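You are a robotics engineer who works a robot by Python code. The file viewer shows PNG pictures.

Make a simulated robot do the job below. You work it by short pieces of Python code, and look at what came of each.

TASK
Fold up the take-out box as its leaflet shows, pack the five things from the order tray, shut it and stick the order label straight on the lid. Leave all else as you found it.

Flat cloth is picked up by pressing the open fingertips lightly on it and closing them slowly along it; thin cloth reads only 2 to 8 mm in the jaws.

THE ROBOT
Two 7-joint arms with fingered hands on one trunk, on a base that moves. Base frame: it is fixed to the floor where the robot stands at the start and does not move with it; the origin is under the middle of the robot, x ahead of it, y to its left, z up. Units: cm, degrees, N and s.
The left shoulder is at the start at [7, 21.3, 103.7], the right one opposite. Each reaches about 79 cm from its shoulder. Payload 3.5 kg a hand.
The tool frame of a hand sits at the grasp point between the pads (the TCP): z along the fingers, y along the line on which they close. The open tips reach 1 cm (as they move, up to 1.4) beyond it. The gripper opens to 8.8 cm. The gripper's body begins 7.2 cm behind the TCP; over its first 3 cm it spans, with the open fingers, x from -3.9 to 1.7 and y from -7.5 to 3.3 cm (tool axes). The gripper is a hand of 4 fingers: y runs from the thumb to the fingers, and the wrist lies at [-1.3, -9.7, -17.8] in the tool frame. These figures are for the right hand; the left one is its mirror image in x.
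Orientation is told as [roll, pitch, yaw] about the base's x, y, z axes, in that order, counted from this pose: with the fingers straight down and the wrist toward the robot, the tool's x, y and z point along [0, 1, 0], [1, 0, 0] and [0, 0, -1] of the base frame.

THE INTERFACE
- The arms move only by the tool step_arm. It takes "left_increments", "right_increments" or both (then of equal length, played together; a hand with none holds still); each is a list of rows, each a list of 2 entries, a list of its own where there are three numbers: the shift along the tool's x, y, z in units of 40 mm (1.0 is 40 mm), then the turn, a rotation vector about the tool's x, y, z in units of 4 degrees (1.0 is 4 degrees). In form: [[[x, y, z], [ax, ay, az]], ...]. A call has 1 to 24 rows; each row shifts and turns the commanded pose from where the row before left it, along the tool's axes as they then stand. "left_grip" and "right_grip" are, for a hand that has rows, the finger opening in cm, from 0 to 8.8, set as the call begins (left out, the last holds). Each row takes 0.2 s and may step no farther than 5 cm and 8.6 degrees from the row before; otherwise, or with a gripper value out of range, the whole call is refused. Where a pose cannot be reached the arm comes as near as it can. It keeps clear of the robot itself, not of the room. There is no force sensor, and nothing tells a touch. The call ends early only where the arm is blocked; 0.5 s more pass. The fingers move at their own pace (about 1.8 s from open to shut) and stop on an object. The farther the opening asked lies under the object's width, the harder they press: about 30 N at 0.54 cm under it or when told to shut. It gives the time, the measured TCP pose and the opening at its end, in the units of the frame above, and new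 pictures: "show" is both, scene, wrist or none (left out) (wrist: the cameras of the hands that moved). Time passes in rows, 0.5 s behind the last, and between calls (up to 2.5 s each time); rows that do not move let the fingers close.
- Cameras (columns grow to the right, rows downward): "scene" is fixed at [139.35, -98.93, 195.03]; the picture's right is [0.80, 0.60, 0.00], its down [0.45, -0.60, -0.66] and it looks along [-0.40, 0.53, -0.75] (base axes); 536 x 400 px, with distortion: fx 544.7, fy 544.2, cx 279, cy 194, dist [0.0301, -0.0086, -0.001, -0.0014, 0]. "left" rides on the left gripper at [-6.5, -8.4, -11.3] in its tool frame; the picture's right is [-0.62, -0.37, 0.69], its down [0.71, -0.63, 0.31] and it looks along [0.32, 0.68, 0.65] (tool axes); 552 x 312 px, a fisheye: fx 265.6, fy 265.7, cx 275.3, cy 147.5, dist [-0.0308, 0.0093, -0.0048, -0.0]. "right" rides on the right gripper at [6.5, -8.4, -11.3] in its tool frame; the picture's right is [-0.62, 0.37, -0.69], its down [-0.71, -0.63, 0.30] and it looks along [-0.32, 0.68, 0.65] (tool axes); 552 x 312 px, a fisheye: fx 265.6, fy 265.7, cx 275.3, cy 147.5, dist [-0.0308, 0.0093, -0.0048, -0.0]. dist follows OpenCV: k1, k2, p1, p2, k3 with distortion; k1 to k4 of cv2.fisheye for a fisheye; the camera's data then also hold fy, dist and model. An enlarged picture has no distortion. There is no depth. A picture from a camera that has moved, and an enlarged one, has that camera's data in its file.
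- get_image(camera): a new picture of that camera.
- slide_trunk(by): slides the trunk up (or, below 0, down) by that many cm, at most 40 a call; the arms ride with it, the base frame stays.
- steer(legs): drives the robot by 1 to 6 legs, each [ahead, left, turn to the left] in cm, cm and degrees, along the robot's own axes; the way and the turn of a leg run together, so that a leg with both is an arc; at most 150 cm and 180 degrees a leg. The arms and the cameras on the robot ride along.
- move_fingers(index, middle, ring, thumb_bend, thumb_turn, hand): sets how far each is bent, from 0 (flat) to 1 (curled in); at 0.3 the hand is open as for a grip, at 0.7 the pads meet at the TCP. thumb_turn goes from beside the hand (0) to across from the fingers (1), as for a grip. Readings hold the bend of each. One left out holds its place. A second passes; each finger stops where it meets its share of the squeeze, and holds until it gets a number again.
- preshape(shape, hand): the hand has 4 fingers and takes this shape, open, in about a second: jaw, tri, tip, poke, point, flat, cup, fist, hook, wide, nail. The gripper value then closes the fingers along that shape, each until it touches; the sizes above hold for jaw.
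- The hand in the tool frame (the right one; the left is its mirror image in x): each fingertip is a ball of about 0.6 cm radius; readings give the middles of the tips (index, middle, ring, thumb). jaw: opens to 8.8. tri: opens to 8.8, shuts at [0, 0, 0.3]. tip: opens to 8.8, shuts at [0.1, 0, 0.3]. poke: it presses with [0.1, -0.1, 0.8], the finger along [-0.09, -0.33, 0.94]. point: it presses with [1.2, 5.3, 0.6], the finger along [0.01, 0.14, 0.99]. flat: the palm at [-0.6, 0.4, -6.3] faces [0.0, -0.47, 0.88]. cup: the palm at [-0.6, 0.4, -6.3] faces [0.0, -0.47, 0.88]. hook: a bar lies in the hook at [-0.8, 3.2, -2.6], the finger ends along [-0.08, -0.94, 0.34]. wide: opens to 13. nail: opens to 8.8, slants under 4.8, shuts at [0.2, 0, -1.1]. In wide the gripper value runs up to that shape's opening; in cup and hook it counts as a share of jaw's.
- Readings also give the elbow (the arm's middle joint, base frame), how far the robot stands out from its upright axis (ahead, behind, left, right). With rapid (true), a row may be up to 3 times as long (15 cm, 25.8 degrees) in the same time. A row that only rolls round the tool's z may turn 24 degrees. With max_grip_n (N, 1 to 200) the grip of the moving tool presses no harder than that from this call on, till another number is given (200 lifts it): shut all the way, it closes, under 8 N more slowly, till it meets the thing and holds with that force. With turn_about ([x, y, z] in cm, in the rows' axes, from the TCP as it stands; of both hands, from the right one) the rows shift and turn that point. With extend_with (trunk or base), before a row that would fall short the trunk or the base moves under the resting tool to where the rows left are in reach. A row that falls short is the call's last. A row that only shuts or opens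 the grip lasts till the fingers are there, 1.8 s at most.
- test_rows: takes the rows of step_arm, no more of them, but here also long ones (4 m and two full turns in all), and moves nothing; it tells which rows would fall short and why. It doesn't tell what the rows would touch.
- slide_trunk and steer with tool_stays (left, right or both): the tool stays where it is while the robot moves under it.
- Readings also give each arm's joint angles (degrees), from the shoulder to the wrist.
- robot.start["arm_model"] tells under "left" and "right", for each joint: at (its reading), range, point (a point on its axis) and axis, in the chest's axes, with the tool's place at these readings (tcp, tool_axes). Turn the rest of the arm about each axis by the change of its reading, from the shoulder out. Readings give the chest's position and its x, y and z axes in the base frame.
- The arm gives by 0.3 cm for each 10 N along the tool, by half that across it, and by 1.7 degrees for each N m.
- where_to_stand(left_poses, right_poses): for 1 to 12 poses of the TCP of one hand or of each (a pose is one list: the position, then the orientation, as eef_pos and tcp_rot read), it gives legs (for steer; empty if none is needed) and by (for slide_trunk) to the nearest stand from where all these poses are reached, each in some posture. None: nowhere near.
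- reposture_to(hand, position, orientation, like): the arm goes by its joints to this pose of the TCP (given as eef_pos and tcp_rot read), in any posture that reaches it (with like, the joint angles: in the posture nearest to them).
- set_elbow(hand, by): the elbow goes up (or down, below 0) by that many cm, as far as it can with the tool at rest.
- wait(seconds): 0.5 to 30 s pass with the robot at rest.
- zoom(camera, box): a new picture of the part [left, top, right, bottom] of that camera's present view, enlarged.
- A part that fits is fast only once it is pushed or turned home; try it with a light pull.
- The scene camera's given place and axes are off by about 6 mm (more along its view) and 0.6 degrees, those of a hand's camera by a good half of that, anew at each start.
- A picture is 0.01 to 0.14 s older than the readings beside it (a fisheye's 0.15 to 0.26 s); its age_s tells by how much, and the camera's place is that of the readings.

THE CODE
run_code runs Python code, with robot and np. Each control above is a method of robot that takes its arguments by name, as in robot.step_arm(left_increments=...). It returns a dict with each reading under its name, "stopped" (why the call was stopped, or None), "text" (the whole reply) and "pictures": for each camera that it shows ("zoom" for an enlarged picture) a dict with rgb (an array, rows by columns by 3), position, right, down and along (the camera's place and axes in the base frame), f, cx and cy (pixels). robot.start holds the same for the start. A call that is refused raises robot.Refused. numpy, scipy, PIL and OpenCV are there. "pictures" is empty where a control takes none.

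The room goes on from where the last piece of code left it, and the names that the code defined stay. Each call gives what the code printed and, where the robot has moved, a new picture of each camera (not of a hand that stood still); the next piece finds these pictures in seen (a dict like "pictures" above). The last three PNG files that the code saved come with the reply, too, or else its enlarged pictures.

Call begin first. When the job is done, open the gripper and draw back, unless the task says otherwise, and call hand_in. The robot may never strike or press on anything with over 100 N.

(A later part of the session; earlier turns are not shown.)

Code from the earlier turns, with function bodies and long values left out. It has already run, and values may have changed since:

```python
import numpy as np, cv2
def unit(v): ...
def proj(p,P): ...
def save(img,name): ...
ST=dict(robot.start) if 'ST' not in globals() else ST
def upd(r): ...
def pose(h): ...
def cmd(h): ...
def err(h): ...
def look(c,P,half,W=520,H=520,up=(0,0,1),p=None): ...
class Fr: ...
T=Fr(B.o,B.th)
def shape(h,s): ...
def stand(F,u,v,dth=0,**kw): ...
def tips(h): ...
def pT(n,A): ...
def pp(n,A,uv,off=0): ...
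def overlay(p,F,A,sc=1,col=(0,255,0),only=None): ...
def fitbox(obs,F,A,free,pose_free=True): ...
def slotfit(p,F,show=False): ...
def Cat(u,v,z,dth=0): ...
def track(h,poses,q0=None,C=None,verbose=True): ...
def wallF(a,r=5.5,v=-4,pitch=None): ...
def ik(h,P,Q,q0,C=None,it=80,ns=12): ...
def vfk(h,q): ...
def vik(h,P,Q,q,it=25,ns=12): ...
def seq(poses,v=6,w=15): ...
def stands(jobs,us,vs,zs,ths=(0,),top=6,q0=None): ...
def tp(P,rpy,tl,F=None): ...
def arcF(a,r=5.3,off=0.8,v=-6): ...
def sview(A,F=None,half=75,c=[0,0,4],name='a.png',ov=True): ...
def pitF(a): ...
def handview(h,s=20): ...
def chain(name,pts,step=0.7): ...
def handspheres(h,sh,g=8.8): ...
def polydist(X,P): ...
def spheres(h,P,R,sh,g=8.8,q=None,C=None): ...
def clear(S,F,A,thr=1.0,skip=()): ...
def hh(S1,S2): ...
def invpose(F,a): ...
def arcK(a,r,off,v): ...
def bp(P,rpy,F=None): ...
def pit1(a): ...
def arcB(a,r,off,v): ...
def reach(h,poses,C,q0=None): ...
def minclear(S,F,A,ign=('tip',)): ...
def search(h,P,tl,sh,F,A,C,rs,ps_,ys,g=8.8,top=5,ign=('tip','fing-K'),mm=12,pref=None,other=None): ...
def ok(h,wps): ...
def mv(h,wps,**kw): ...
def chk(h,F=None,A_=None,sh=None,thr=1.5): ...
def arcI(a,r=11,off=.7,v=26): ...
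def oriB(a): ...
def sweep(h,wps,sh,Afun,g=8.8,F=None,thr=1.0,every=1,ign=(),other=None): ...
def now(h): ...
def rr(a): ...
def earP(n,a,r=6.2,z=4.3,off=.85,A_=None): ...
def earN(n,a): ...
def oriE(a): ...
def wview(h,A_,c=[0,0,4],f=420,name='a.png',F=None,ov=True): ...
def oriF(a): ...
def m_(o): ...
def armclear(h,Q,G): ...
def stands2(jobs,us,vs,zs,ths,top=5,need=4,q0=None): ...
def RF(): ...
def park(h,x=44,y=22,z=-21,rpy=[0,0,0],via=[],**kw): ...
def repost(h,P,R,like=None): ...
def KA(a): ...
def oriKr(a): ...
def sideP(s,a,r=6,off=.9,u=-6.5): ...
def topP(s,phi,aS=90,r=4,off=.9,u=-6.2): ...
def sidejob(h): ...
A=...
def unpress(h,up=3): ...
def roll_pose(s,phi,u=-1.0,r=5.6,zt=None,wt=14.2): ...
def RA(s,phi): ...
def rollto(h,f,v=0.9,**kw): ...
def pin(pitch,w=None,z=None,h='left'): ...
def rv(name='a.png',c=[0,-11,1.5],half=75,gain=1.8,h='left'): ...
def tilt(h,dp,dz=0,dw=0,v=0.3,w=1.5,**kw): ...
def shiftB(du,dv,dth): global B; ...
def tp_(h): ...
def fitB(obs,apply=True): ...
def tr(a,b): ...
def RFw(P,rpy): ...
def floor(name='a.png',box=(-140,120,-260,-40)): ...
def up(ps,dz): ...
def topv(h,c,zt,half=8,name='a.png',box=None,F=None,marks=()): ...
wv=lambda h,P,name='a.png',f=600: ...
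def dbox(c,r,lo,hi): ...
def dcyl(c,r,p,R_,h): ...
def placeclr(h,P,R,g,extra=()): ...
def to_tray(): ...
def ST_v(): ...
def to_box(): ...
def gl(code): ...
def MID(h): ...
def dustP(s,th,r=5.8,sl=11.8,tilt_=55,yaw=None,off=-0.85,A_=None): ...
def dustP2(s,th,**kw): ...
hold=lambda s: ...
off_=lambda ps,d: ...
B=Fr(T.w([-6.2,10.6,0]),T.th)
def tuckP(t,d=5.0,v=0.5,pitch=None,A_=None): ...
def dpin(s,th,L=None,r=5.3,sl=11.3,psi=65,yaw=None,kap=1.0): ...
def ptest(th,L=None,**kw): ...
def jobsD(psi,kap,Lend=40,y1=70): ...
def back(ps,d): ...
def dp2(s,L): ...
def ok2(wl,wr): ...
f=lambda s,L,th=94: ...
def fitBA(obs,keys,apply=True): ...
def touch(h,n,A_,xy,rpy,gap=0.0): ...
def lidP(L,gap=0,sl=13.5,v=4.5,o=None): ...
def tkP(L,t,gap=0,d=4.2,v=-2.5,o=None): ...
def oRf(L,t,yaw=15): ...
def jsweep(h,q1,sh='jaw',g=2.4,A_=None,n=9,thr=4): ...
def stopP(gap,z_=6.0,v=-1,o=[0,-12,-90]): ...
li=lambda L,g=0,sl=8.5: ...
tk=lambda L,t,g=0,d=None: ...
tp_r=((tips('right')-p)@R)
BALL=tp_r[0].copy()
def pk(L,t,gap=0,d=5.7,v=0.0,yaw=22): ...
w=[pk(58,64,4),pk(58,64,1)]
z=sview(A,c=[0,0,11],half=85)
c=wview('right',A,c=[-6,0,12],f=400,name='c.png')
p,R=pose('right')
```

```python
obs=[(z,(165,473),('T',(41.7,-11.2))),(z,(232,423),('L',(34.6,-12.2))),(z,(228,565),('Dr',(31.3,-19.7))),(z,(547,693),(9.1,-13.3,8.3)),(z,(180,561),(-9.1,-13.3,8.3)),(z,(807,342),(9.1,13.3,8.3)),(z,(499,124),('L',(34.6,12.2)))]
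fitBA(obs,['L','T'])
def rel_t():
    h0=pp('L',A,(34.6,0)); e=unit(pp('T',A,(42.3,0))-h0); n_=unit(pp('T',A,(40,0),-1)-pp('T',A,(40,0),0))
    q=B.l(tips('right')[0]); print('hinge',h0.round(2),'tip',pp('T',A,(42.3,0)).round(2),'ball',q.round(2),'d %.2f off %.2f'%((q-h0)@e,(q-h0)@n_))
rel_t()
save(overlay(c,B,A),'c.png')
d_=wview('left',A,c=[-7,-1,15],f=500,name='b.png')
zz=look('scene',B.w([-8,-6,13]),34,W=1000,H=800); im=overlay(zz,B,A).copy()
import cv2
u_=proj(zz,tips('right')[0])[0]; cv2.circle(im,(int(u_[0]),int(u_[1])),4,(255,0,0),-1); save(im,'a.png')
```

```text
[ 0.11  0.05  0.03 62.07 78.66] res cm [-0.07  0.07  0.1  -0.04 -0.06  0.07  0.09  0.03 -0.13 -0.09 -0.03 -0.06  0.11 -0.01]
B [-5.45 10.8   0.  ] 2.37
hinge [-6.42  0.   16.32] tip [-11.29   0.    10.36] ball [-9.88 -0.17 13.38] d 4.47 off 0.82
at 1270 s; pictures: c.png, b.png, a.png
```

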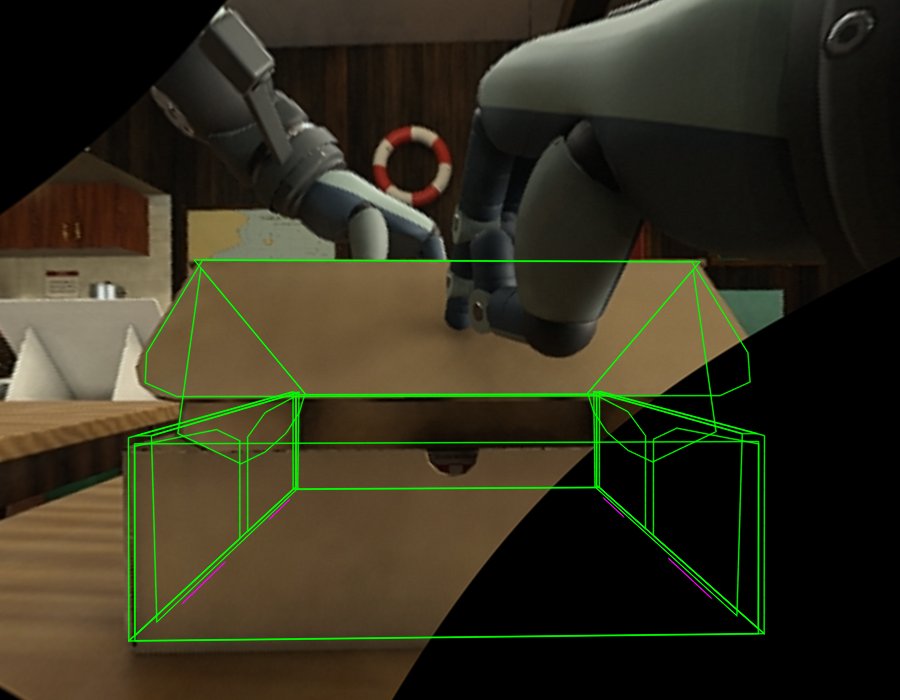

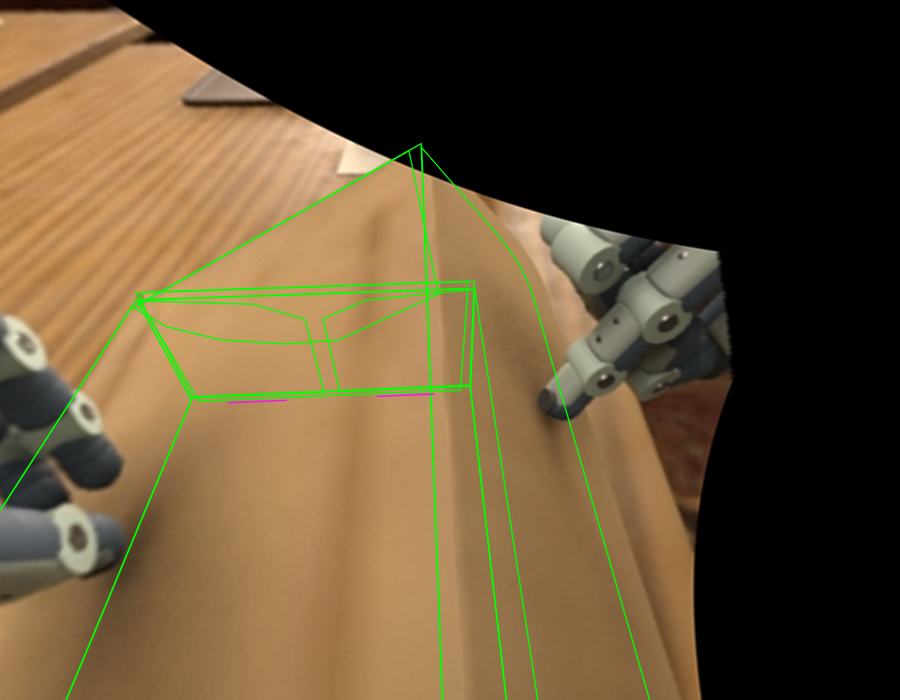

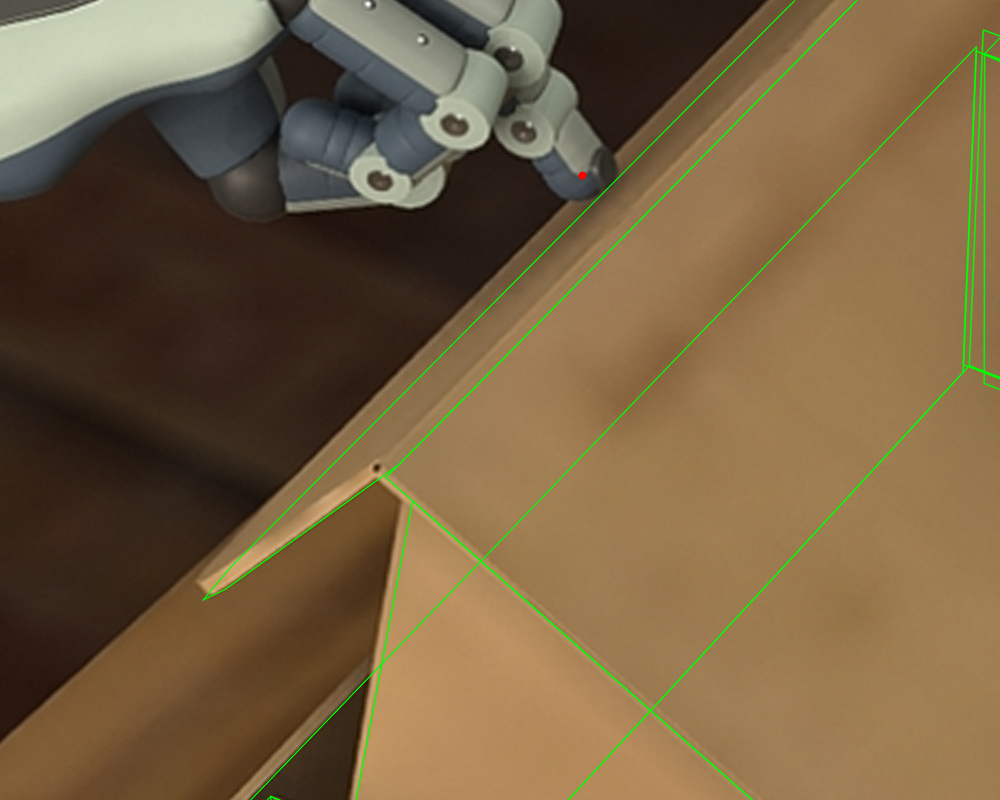

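```python
for o in ([-12,-12,-80],[-10,0,-60],[-15,0,-45],[-20,-10,-70]):
    ps=stopP(0,z_=6.5,v=0.5,o=o)
    print(o,B.l(ps[0]).round(1),clear(spheres('left',*ps,'jaw',0.4),B,dict(A,L=55),1.0))
    J={'left':[up(stopP(1.5,z_=6.5,v=0.5,o=o),5),ps],'right':[pk(55,64,4),pk(58,85),pk(60,106,d=4.5),pk(70,104,d=4.5),pk(70,104,4,d=4.5)]}
    stands2(J,[-72,-68,-64,-60],[6,12,18],[96,102,108],[-35,-25,-15],top=3)
print(T.l(np.r_[ST['robot x, y, heading'][:2],0]),ST['robot x, y, heading'][2]-T.th,ST['chest position'])
```

```text
[-12, -12, -80] [10.1  0.6  6.7] {'thumb-K': 0.1, 'ttip-K': 0.1, 'fing-K': 0.2, 'tip-K': -0.1, 'thumb-L': 0.1, 'ttip-L': 0.7, 'fing-L': 0.2, 'tip-L': 0.5}
[-64.0, 18.0, 108.0, -35.0] margin 27 clr 12.6 | l 30 [112, 44, 20, 53, -28, -54, -52]->[109, 45, 19, 57, -29, -47, -56] | r 27 [100, 13, 63, 117, -26, 42, -91]->[58, 13, 70, 99, -52, 10, -132]
[-64.0, 18.0, 96.0, -35.0] margin 26 clr 12.6 | l 29 [126, 43, 20, 51, -22, -64, -47]->[127, 44, 14, 61, -25, -55, -50] | r 26 [116, 17, 79, 118, 4, 38, -62]->[78, 14, 70, 113, -50, 28, -125]
[-64.0, 18.0, 102.0, -35.0] margin 25 clr 12.6 | l 31 [120, 44, 18, 53, -25, -58, -49]->[119, 45, 15, 61, -27, -50, -53] | r 25 [109, 15, 70, 119, -11, 42, -76]->[67, 13, 69, 107, -51, 19, -130]
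[-10, 0, -60] [10.1  0.6  6.7] {'thumb-K': -0.5, 'ttip-K': -0.3, 'fing-K': 0.9, 'tip-K': 0.2, 'thumb-L': -0.4, 'ttip-L': 0.3}
[-64.0, 18.0, 108.0, -35.0] margin 27 clr 16.7 | l 41 [127, 39, 13, 70, -2, -37, -49]->[123, 41, 13, 74, -3, -29, -51] | r 27 [100, 13, 63, 117, -26, 42, -91]->[58, 13, 70, 99, -52, 10, -132]
[-64.0, 18.0, 96.0, -35.0] margin 26 clr 16.7 | l 32 [138, 37, 16, 64, 11, -50, -50]->[137, 41, 17, 74, 12, -40, -53] | r 26 [116, 17, 79, 118, 4, 38, -62]->[78, 14, 70, 113, -50, 28, -125]
[-68.0, 18.0, 96.0, -35.0] margin 26 clr 16.7 | l 26 [126, 33, 17, 45, 2, -60, -45]->[128, 36, 15, 57, 2, -49, -47] | r 27 [115, 12, 78, 108, 2, 33, -64]->[81, 9, 69, 103, -48, 27, -115]
[-15, 0, -45] [10.3  0.7  6.7] {'thumb-K': -0.6, 'ttip-K': -0.4, 'tip-K': 0.6, 'thumb-L': -0.5, 'ttip-L': 0.3}
[-64.0, 18.0, 108.0, -35.0] margin 27 clr 17.2 | l 41 [129, 43, 18, 75, 8, -27, -41]->[124, 45, 19, 79, 6, -20, -43] | r 27 [100, 13, 63, 117, -26, 42, -91]->[58, 13, 70, 99, -52, 10, -132]
[-68.0, 18.0, 96.0, -35.0] margin 27 clr 17.2 | l 31 [131, 36, 20, 53, 13, -49, -39]->[131, 40, 21, 64, 14, -39, -41] | r 27 [115, 12, 78, 108, 2, 33, -64]->[81, 9, 69, 103, -48, 27, -115]
[-68.0, 12.0, 102.0, -25.0] margin 26 clr 17.2 | l 27 [117, 30, 25, 46, 4, -50, -39]->[117, 33, 25, 56, 3, -41, -41] | r 26 [109, 12, 71, 115, -4, 50, -70]->[66, 10, 70, 102, -58, 26, -134]
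[-20, -10, -70] [10.   0.6  6.6] {'thumb-K': -0.2, 'ttip-K': -0.2, 'fing-K': 0.5, 'tip-K': -0.1, 'thumb-L': -0.1, 'ttip-L': 0.6, 'fing-L': 0.6, 'tip-L': 0.6}
[-64.0, 18.0, 108.0, -35.0] margin 27 clr 12.3 | l 31 [113, 45, 21, 54, -25, -52, -43]->[109, 46, 20, 58, -26, -46, -47] | r 27 [100, 13, 63, 117, -26, 42, -91]->[58, 13, 70, 99, -52, 10, -132]
[-64.0, 18.0, 96.0, -35.0] margin 26 clr 12.3 | l 30 [127, 44, 20, 53, -18, -62, -39]->[127, 45, 15, 62, -20, -54, -42] | r 26 [116, 17, 79, 118, 4, 38, -62]->[78, 14, 70, 113, -50, 28, -125]
[-64.0, 18.0, 102.0, -35.0] margin 25 clr 12.3 | l 32 [121, 45, 19, 55, -21, -57, -41]->[119, 46, 16, 62, -23, -49, -45] | r 25 [109, 15, 70, 119, -11, 42, -76]->[67, 13, 69, 107, -51, 19, -130]
[-71.95  11.7  -78.33] -14.866156184010205 [-5.41, -8.29, 102.56]
at 1270 s; pictures: none, as the robot has not moved
```

```python
p,R=cmd('right')
mv('right',[(p+B.R@[-0.9,0,0.9],R),(p+B.R@[-2.5,0,2.8],R),(p+B.R@[-9,-2,6],R)],v=0.8)
p,R=cmd('left')
wl=[(p+B.R@[0.5,0,1.5],R),bp([-2,18,27],[-15,-8,-45])]
mv('left',wl,v=2,w=5)
A.update(T=64)
# predicted hand places after the move
x,y,hd=ST['robot x, y, heading']; F0=Fr(np.array([x,y,0]),hd); g=T.w([-65,17,0]); F1=Fr(np.array([g[0],g[1],0]),T.th-32)
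for h in ('left','right'): print(h,B.l(cmd(h)[0]).round(1),'->',B.l(F1.w(F0.l(cmd(h)[0]))).round(1), 'elbow',T.l(F1.w(F0.l(ST[h+'_elbow']))).round(0))
```

```text
right pos [41.99, -4.98, 98.0] rot [-0.2, -58.6, 33.2] open 0.0 err [ 0.23 -0.01 -0.09] [-0.3  0.2 -0.1] J [111, 20, 47, 130, -60, 59, -110] t 1273.5
left pos [54.35, 18.69, 105.48] rot [-15.0, -8.0, -34.0] open 0.54 err [-0.34  0.37  0.15] [-0.  -0.  -0.1] J [139, 49, 54, 63, 56, -48, -81] t 1276.9
left [-2. 18. 27.] -> [ 6.5  3.4 27. ] elbow [-24.  41.  39.]
right [-19.2  -2.4  19.8] -> [-15.9 -11.   19.8] elbow [-51. -26.  33.]
at 1277 s; pictures: scene, right, left
```

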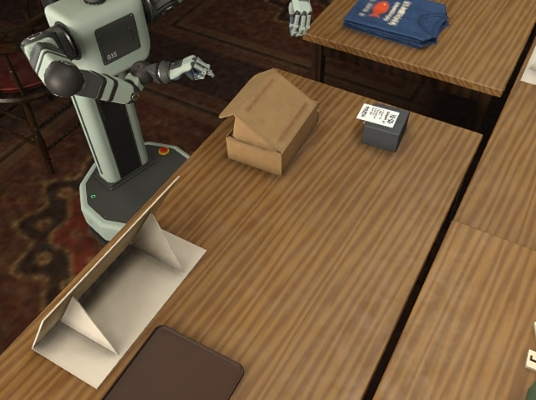

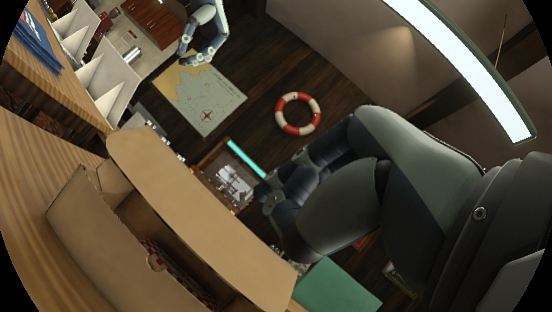

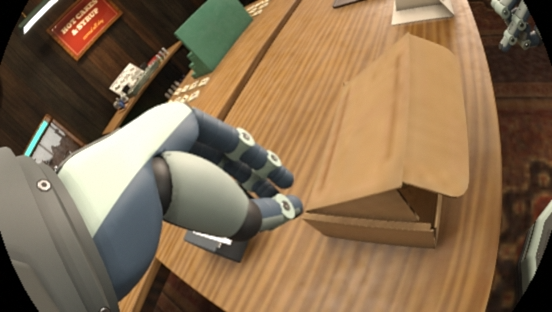

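```python
def pk(L,t,gap=0,d=5.7,v=0.0,yaw=22,pitch=None):
    A_=dict(A,L=L,T=t); q=B.w(pp('T',A_,(34.6+d,v),-(0.82+gap)))
    R=B.rot([0,np.interp(L+t,[112,140,158,174],[-72,-82,-82,-72]) if pitch is None else pitch,yaw]); return (q-R@BALL,R)
oS=[-12,-8,-75]
J={'left':[up(stopP(1.5,z_=6.5,v=0.5,o=oS),5),stopP(0,z_=6.5,v=0.5,o=oS)],'right':[pk(52,64,4),pk(52,64),pk(54,85),pk(56,106),pk(69,104,d=5),pk(69,104,4,d=5)]}
stands2(J,[-70,-67,-64],[12,17,22],[96,99,102.5,106],[-38,-32,-26],top=6)
for L,t in ((52,64),(54,85),(56,106),(62,105),(69,104)):
    ps=pk(L,t,d=5.7 if L<65 else 5); S=spheres('right',*ps,'poke',0)
    print(L,t,B.l(ps[0]).round(1),'cam',B.l(ps[0]+ps[1]@[6.5,-8.4,-11.3]).round(1),clear(S,B,dict(A,L=L,T=t),3.5))
```

```text
[-64.0, 22.0, 99.0, -38.0] margin 31 clr 13.9 | l 34 [129, 41, 14, 59, -15, -54, -47]->[128, 42, 11, 67, -16, -46, -50] | r 31 [91, 16, 71, 112, -44, 28, -109]->[69, 17, 73, 107, -47, 14, -124]
[-64.0, 22.0, 102.5, -38.0] margin 31 clr 13.9 | l 35 [126, 41, 13, 60, -17, -50, -48]->[124, 42, 11, 67, -19, -43, -51] | r 31 [84, 16, 71, 111, -46, 24, -115]->[64, 16, 73, 103, -47, 9, -126]
[-64.0, 22.0, 96.0, -38.0] margin 31 clr 13.9 | l 33 [132, 40, 15, 57, -12, -58, -47]->[132, 42, 12, 66, -14, -49, -50] | r 31 [97, 16, 71, 113, -42, 31, -103]->[75, 17, 73, 110, -46, 19, -121]
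[-64.0, 22.0, 106.0, -38.0] margin 30 clr 13.9 | l 35 [122, 42, 13, 60, -20, -47, -49]->[118, 42, 12, 65, -21, -40, -52] | r 30 [77, 15, 71, 108, -48, 19, -119]->[58, 15, 74, 98, -47, 4, -128]
[-64.0, 22.0, 106.0, -32.0] margin 29 clr 13.9 | l 30 [113, 34, 23, 51, -17, -51, -49]->[111, 35, 22, 57, -18, -44, -52] | r 29 [76, 23, 71, 114, -51, 21, -124]->[57, 22, 75, 103, -50, 5, -131]
[-64.0, 17.0, 106.0, -32.0] margin 29 clr 13.9 | l 32 [117, 39, 18, 55, -21, -52, -50]->[114, 40, 16, 61, -22, -45, -53] | r 29 [73, 14, 73, 112, -53, 26, -130]->[53, 15, 76, 102, -51, 8, -137]
52 64 [-10.4  -0.3  17.2] cam [-25.1   0.7  12.4] {'thumb-T': 0.6, 'ttip-T': 1.5, 'fing-T': 1.2, 'tip-T': 0.1}
54 85 [-9.7 -0.3 14.7] cam [-23.6   1.    8. ] {'thumb-T': 1.1, 'ttip-T': 2.0, 'fing-T': 1.3, 'tip-T': 0.1}
56 106 [-8.2 -0.3 12.8] cam [-22.3   1.    6.6] {'thumb-F': 2.7, 'thumb-T': 2.0, 'ttip-T': 2.8, 'fing-T': 1.2, 'tip-T': 0.0}
62 105 [-8.7 -0.3 11.1] cam [-23.1   0.8   5.6] {'thumb-F': 1.9, 'ttip-F': 2.9, 'fing-F': 3.0, 'tip-F': 2.4, 'fing-L': 3.2, 'thumb-T': 2.2, 'ttip-T': 2.9, 'fing-T': 1.1, 'tip-T': -0.0}
69 104 [-8.9 -0.3  9.7] cam [-23.6   0.7   5. ] {'thumb-F': 1.6, 'ttip-F': 2.3, 'fing-F': 1.6, 'tip-F': 0.9, 'fing-L': 2.1, 'thumb-T': 2.5, 'ttip-T': 3.0, 'fing-T': 1.0, 'tip-T': -0.0}
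at 1277 s; pictures: none, as the robot has not moved
```

```python
stand(T,-64.5,19,-34)
z=sview(A,c=[0,0,11],half=85)
c=wview('right',A,c=[-6,0,11],f=400,name='c.png'); d_=wview('left',A,c=[2,0,10],f=400,name='b.png')
print(B.l(cmd('left')[0]),B.l(cmd('right')[0]))
```

```text
[] None [0.65, -0.16, -24.9] [-64.42  18.67]
[ 6.73  3.59 27.24] [-15.71 -10.29  19.77]
at 1279 s; pictures: scene, right, left, a.png, c.png, b.png
```

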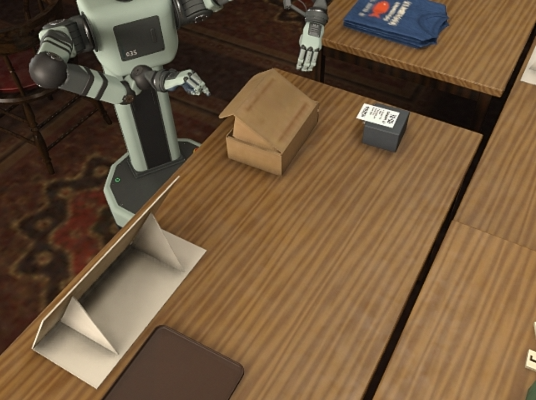

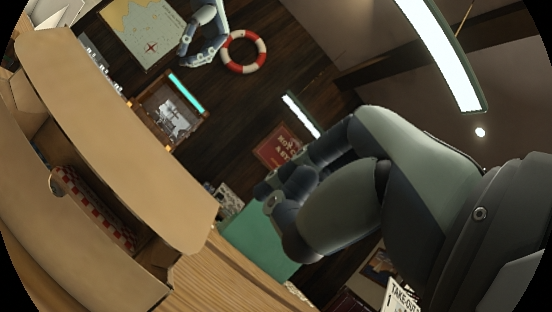

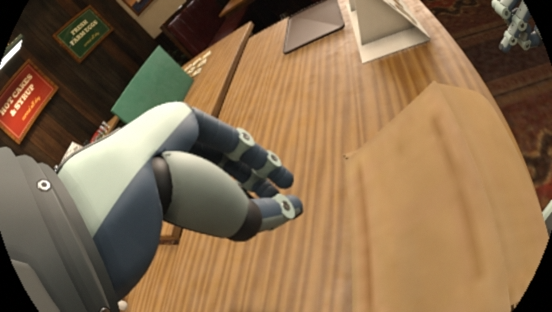

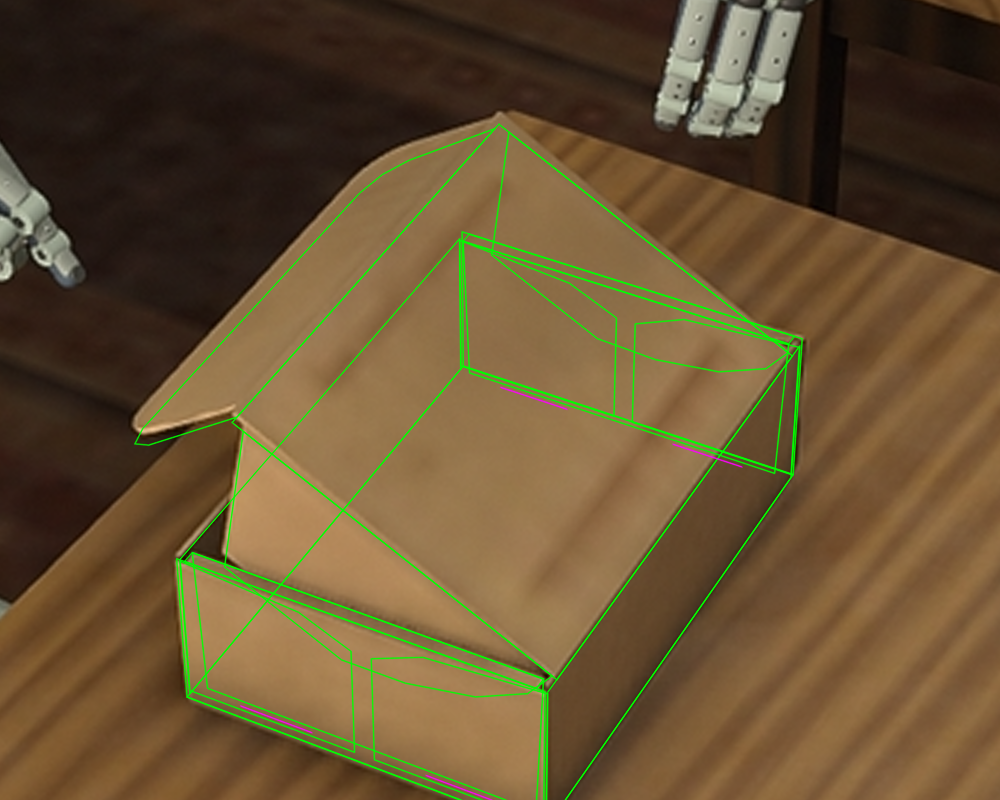

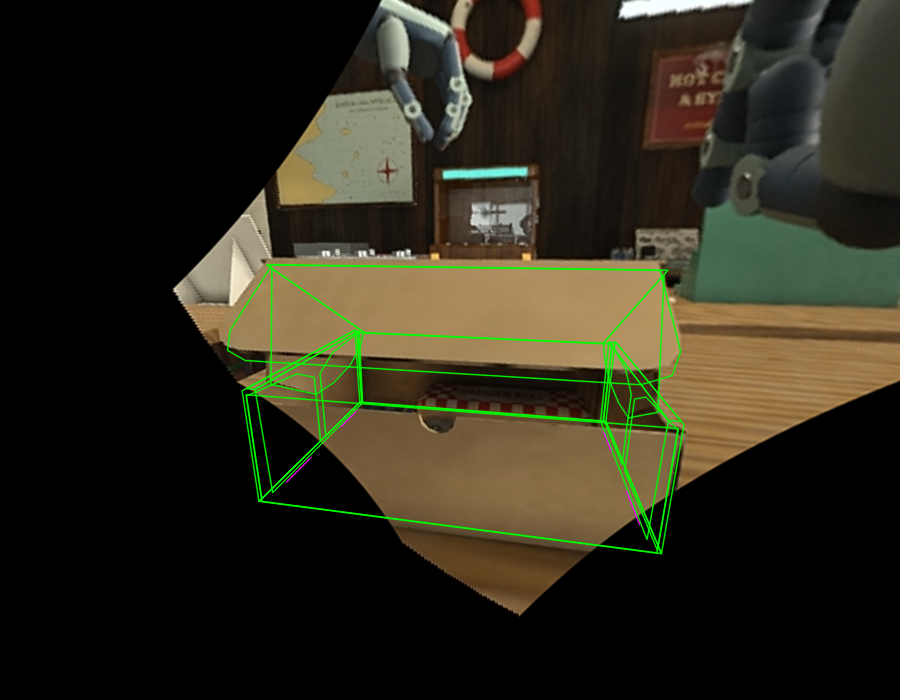

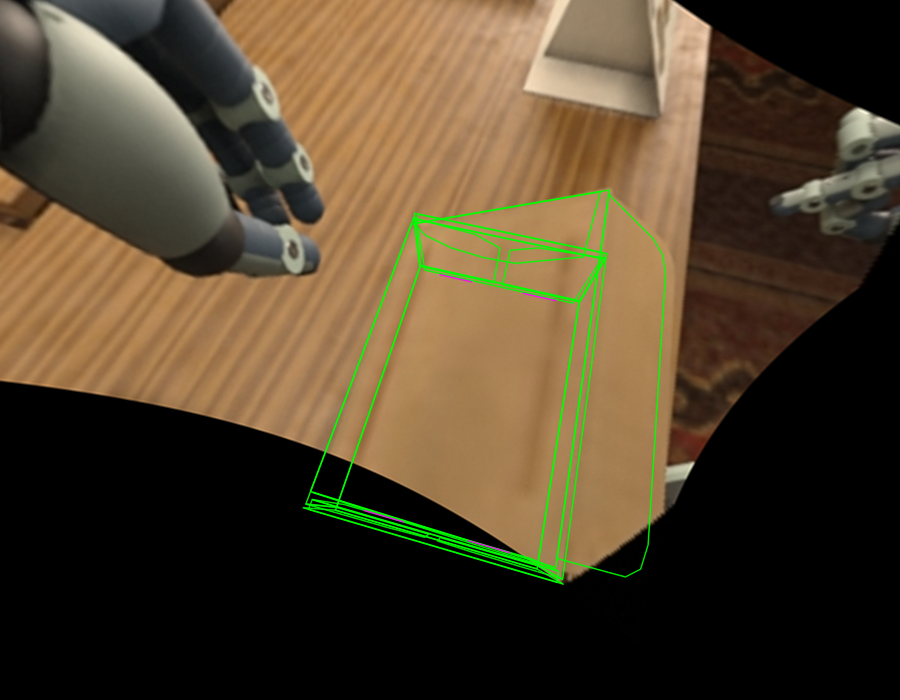

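```python
A.update(L=60.5,T=64)
sp=lambda g: stopP(g,z_=6.3,v=0.5,o=oS)
wl=[up(sp(2),7),sp(2),sp(0.45)]
sweep('left',wl,'jaw',A,g=0.5,thr=1.5)
wr=[off_(pk(60.5,64,3.5,d=6.3),[-2,-2,0]),pk(60.5,64,1.0,d=6.3)]
sweep('right',wr,'poke',A,g=0,thr=1.5)
mv('left',wl[:2],v=2,w=4); mv('left',wl[2:],v=0.4)
mv('right',wr,v=1.5,w=4)
z=sview(A,c=[0,0,10],half=85)
c=wview('right',A,c=[-6,0,11],f=400,name='c.png'); d_=wview('left',A,c=[8,0,8],f=600,name='b.png')
```

```text
0 [118, 42, 43, 51, 23, -57, -79] 0.0 {}
1 [110, 44, 43, 53, 15, -52, -78] 0.0 {}
2 [113, 47, 42, 61, 16, -47, -78] 0.0 {'thumb-K': 0.3, 'ttip-K': 0.3, 'fing-K': 0.7, 'tip-K': 0.3, 'thumb-L': 0.3, 'ttip-L': 1.0, 'fing-L': 0.9, 'tip-L': 1.0}
0 [73, 21, 67, 118, -59, 18, -132] 0.0 {}
1 [66, 15, 75, 108, -52, 15, -132] 0.0 {'tip-T': 1.1}
left pos [71.76, 3.95, 84.64] rot [-12.2, -8.1, -63.8] open 0.54 err [-0.01  0.02 -0.17] [-0.2  0.1  0. ] J [107, 46, 54, 52, 28, -50, -89] t 1282.0
left pos [70.21, 3.59, 84.63] rot [-12.2, -8.1, -63.7] open 0.54 err [-0.04 -0.04 -0.18] [-0.2  0.1  0.1] J [109, 49, 54, 59, 29, -46, -88] t 1283.3
right pos [47.7, -1.73, 92.86] rot [0.5, -76.4, 32.8] open 0.0 err [-0.14 -0.03 -0.24] [0.1 0.1 0.2] J [79, 9, 56, 106, -69, 22, -125] t 1285.9
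at 1286 s; pictures: scene, right, left, a.png, c.png, b.png
```

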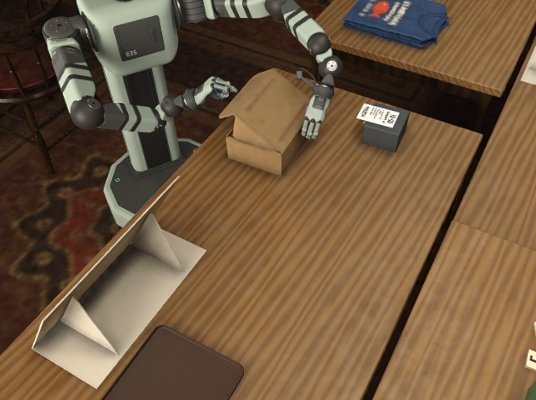

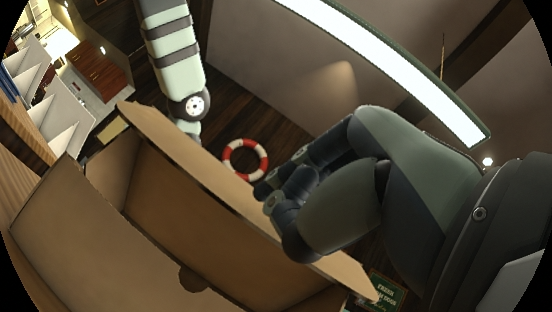

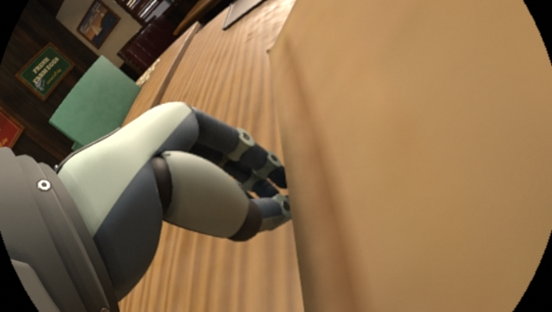

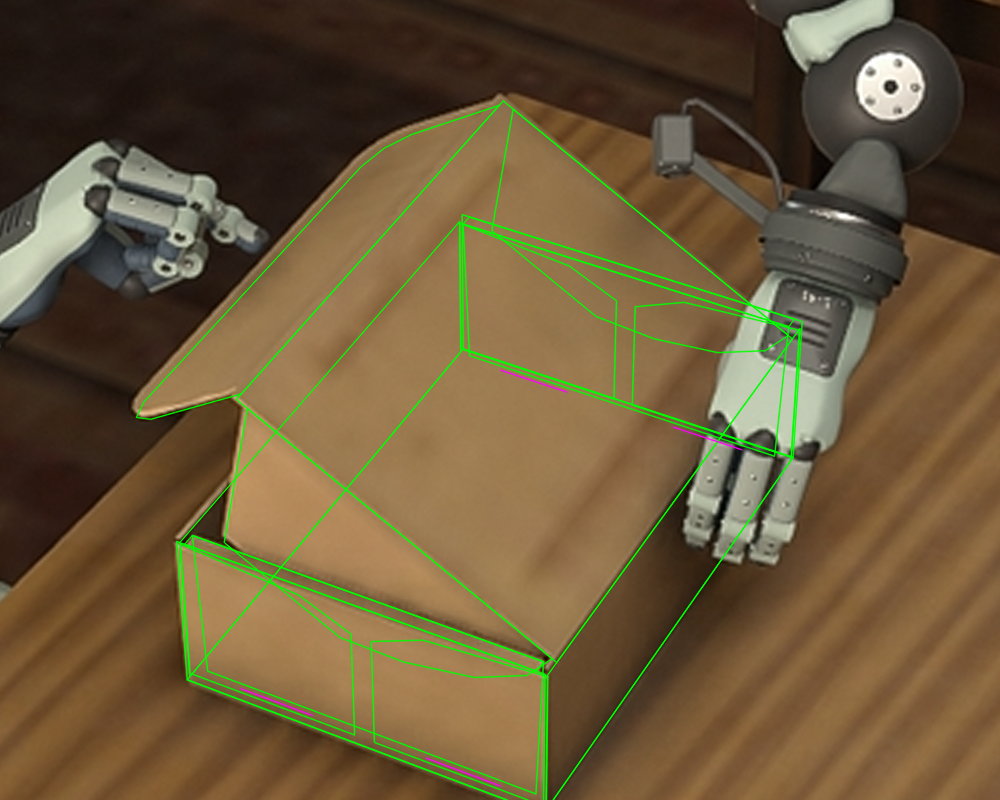

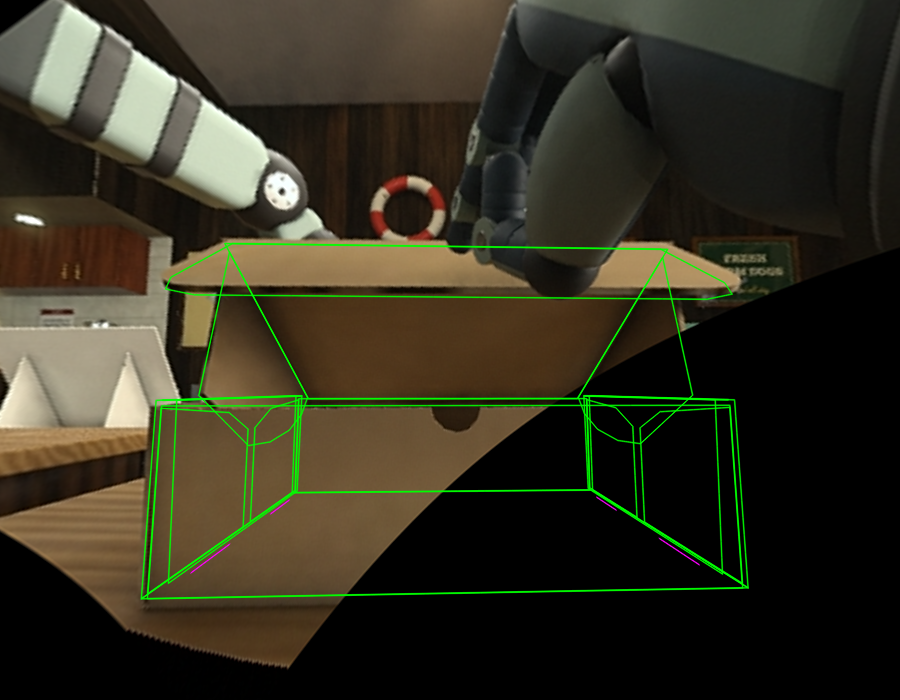

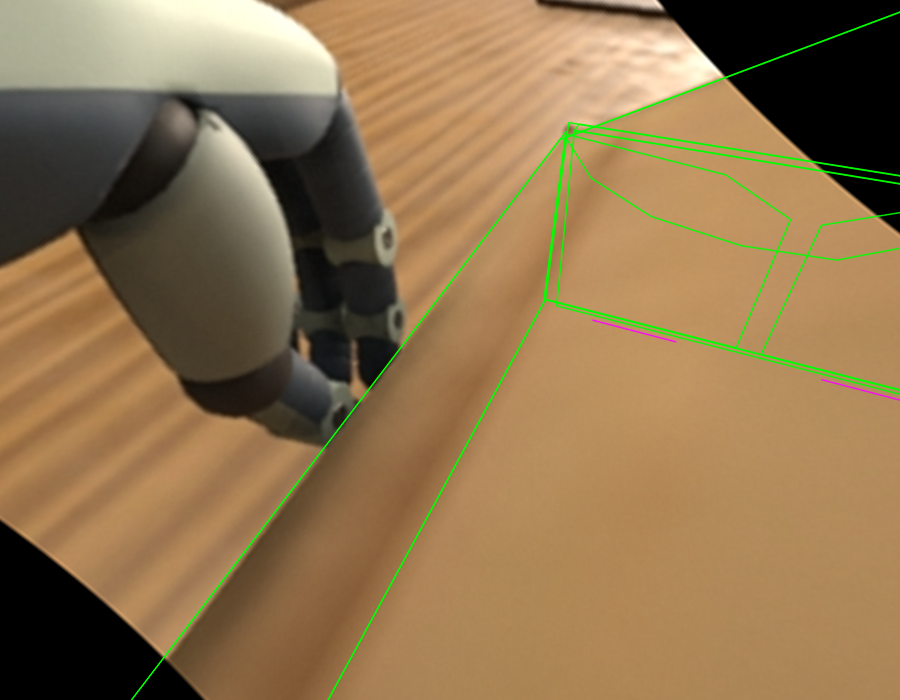

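```python
mv('left',[sp(0.15)],v=0.2)
w=[pk(60.3,64,0,d=6.3)]+[pk(L,t,d=6.3) for L,t in ((60,69),(59.6,74),(59.2,79),(58.8,84),(58.5,88))]
mv('right',w,v=0.3,w=1.5)
A.update(L=59,T=88)
z=sview(A,c=[0,0,10],half=85)
c=wview('right',A,c=[-6,0,11],f=400,name='c.png')
p,R=pose('right'); print((((tips('right')-p)@R)[0]-BALL).round(2), err('left'),ST['left_opening']); rel_t()
```

```text
left pos [69.9, 3.5, 84.65] rot [-12.2, -8.1, -63.8] open 0.54 err [-0.05 -0.07 -0.16] [-0.2  0.1  0. ] J [108, 50, 59, 60, 34, -44, -92] t 1286.8
right pos [50.0, -1.29, 90.91] rot [-1.7, -82.1, 34.9] open 0.0 err [-0.16 -0.04  0.04] [-0.1 -0.2  0.1] J [71, 6, 59, 92, -70, 12, -122] t 1290.0
[-0.04 -0.07 -0.17] (array([-0.04, -0.04, -0.01]), array([-0.2,  0.1,  0. ])) 0.54
hinge [-5.96  0.   17.14] tip [-10.15   0.    10.68] ball [-10.36  -0.11  12.46] d 6.32 off 1.14
at 1290 s; pictures: scene, right, left, a.png, c.png
```

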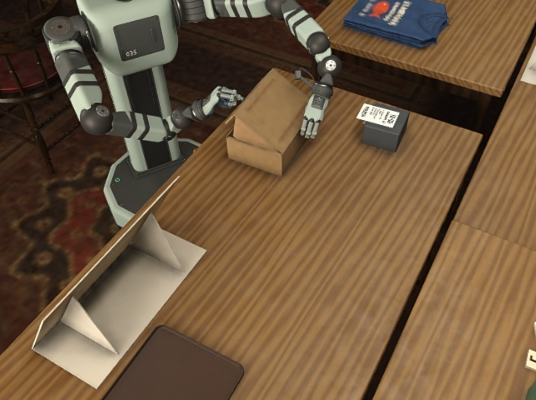

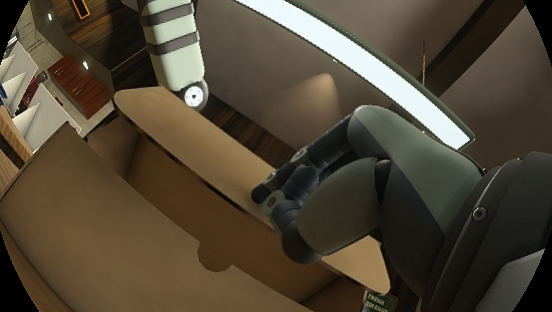

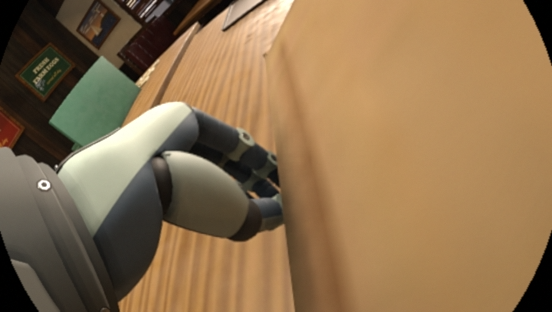

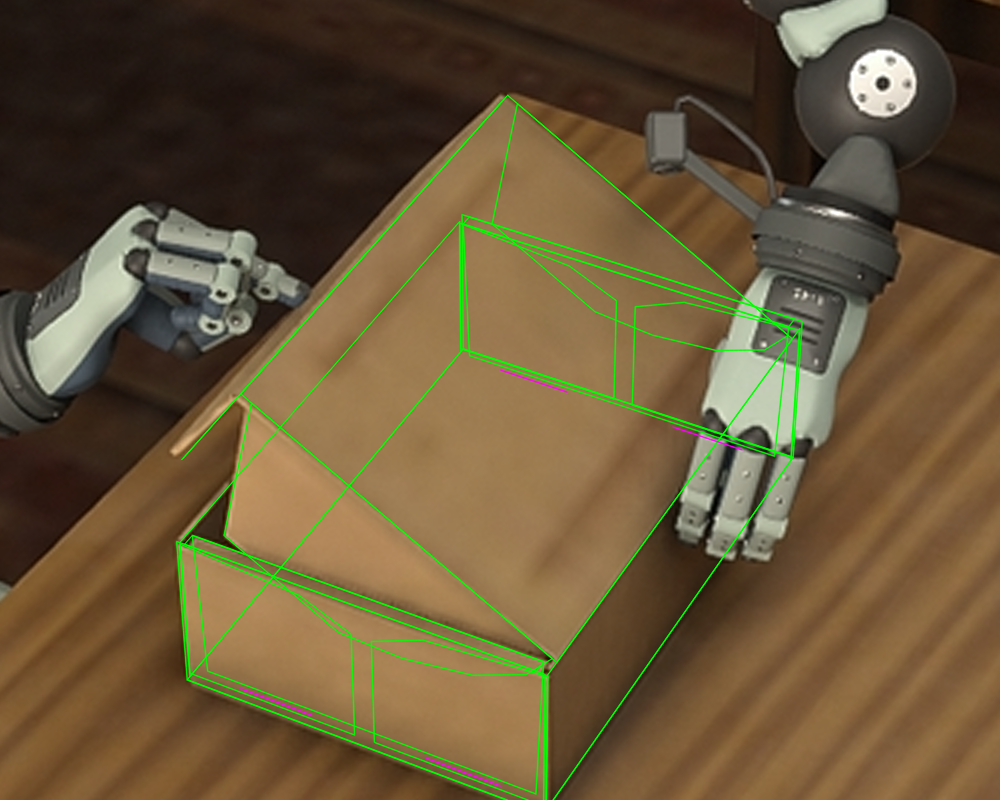

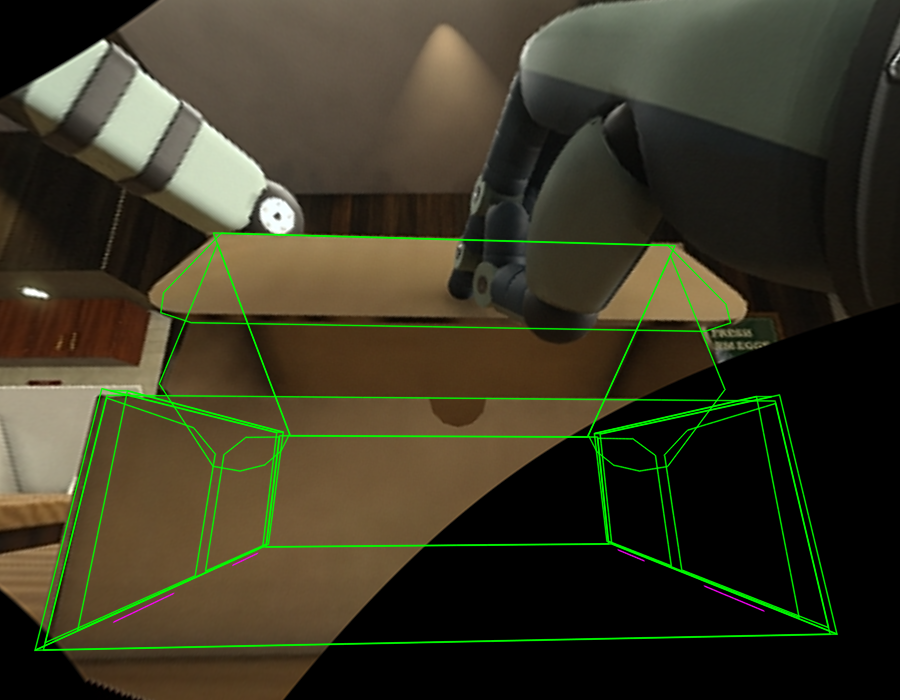

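```python
w=[pk(L,t,d=6.3,pitch=p_) for L,t,p_ in ((58.4,93,-82),(58.3,98,-81),(58.2,103,-80),(58.2,108,-79))]
mv('right',w,v=0.3,w=1.5)
A.update(L=59,T=104)
z=sview(A,c=[0,0,10],half=85)
c=wview('right',A,c=[-6,0,11],f=400,name='c.png')
zz=look('scene',B.w([-8,-10,11]),26,W=1000,H=800); save(overlay(zz,B,A),'b.png')
p,R=pose('right'); print((((tips('right')-p)@R)[0]-BALL).round(2), err('left'),ST['left_opening']); rel_t()
```

```text
right pos [51.71, -0.85, 89.69] rot [0.0, -79.3, 33.3] open 0.0 err [-0.33  0.03 -0.15] [ 0.2 -0.3  0.2] J [72, 4, 60, 89, -66, 14, -118] t 1291.9
[-0.04  0.14 -0.03] (array([-0.02, -0.04,  0.01]), array([-0.2,  0.1,  0. ])) 0.43
hinge [-5.96  0.   17.14] tip [-8.21  0.    9.77] ball [-8.44  0.05 11.42] d 6.19 off 0.70
at 1292 s; pictures: scene, right, a.png, c.png, b.png
```

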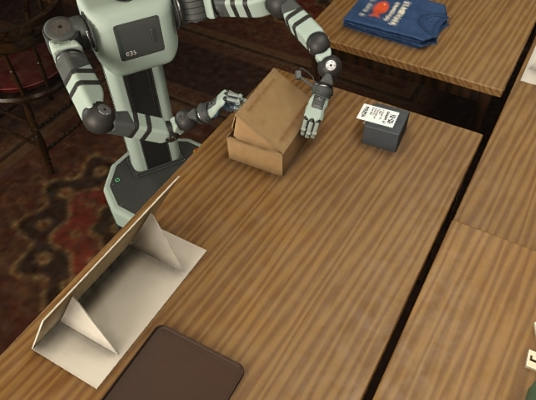

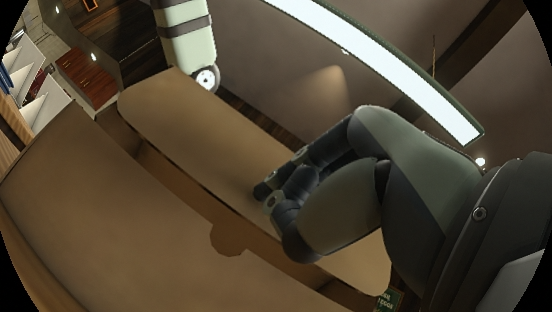

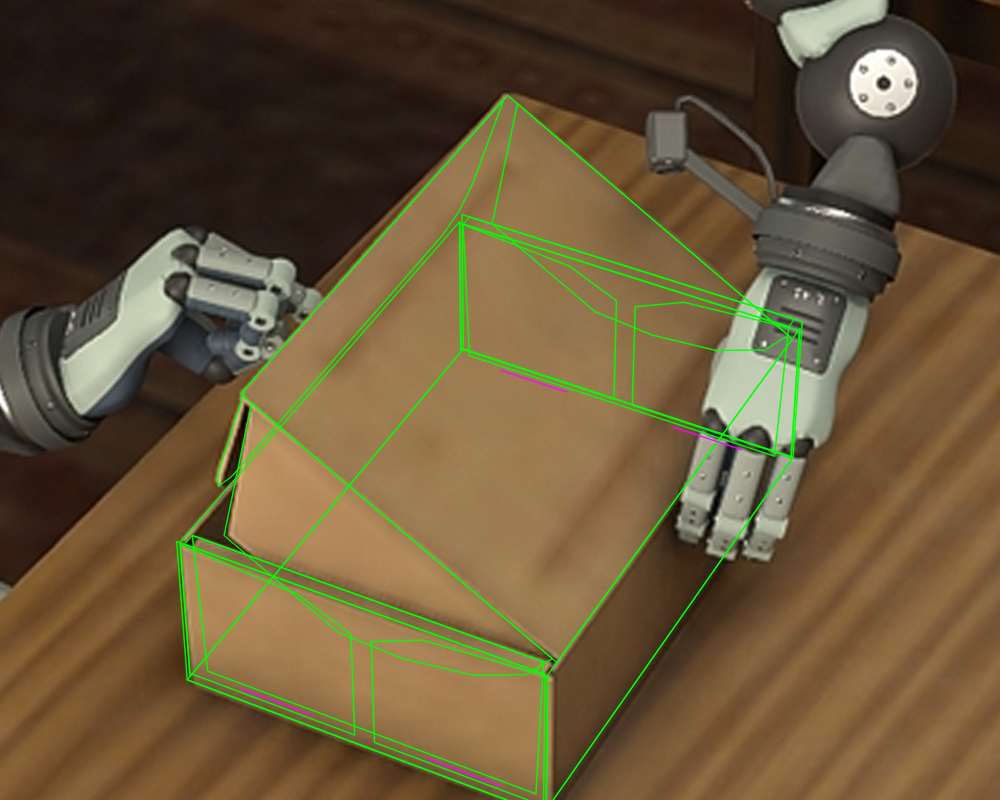

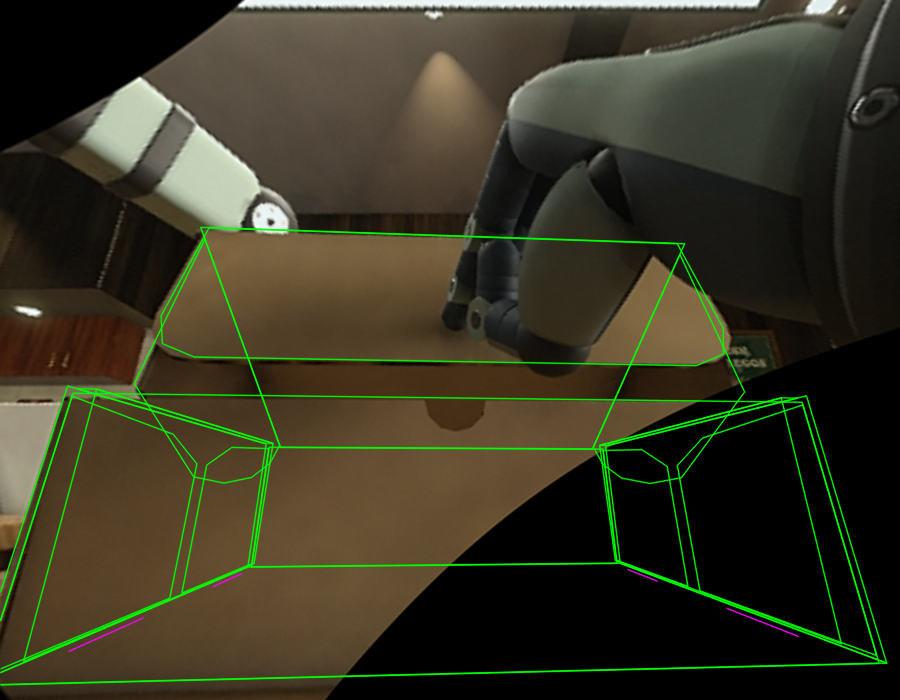

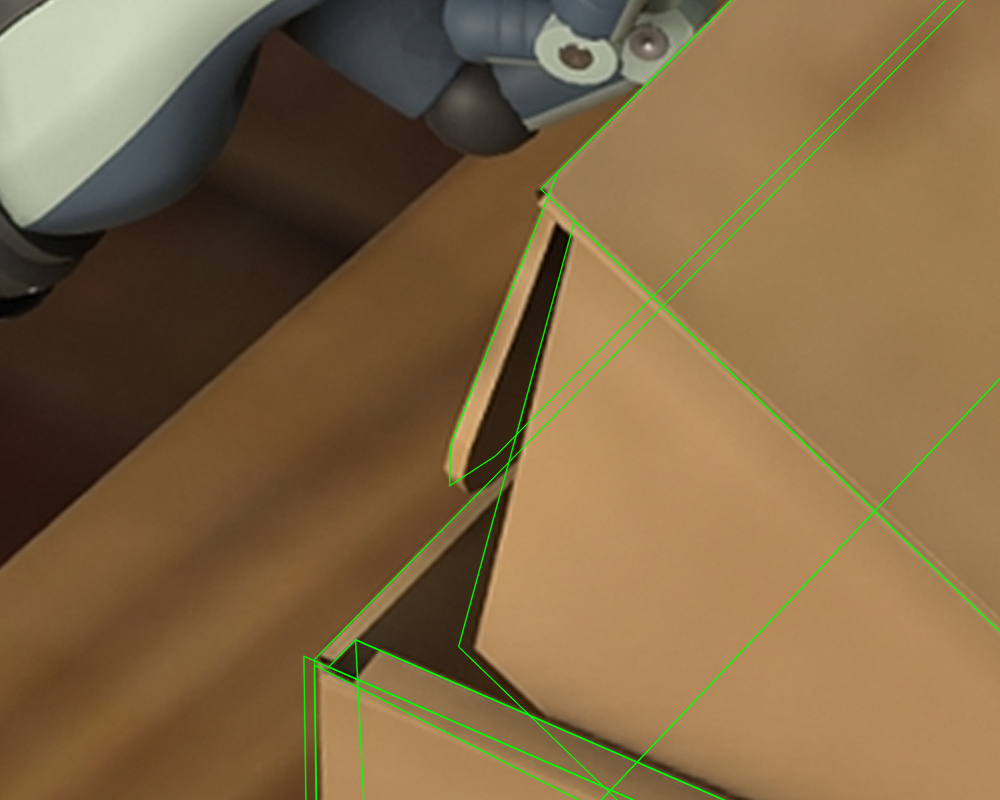

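```python
w=[pk(L,t,d=6.3,pitch=p_) for L,t,p_ in ((59,109.5,-78.5),(61,110,-77),(63,110,-75.5),(65,109.5,-74))]
sweep('right',w[-1:],'poke',dict(A,L=65,T=104),g=0,thr=1.5)
mv('right',w,v=0.3,w=1.5)
A.update(L=65,T=105)
c=wview('right',A,c=[-6,0,10],f=400,name='c.png',ov=False)
zz=look('scene',B.w([-8,-10,10]),26,W=1000,H=800); save(zz['rgb'],'b.png')
p,R=pose('right'); print((((tips('right')-p)@R)[0]-BALL).round(2), err('left'),ST['left_opening']); rel_t()
```

```text
0 [68, 8, 66, 90, -56, 13, -120] 0.0 {'thumb-F': 1.0, 'fing-F': 1.3, 'tip-F': 0.9, 'fing-T': 0.5, 'tip-T': -0.6}
right pos [51.7, -0.91, 87.65] rot [-1.1, -74.3, 34.3] open 0.0 err [-0.24 -0.02 -0.12] [-0.1 -0.4  0.1] J [72, 6, 60, 90, -62, 16, -118] t 1294.0
[-0.12  0.24 -0.  ] (array([-0.08,  0.04, -0.14]), array([-0.2,  0.1,  0. ])) 0.49
hinge [-6.82  0.   15.52] tip [-8.15  0.    7.94] ball [-8.37 -0.05  9.44] d 6.26 off 0.48
at 1294 s; pictures: scene, right, c.png, b.png
```

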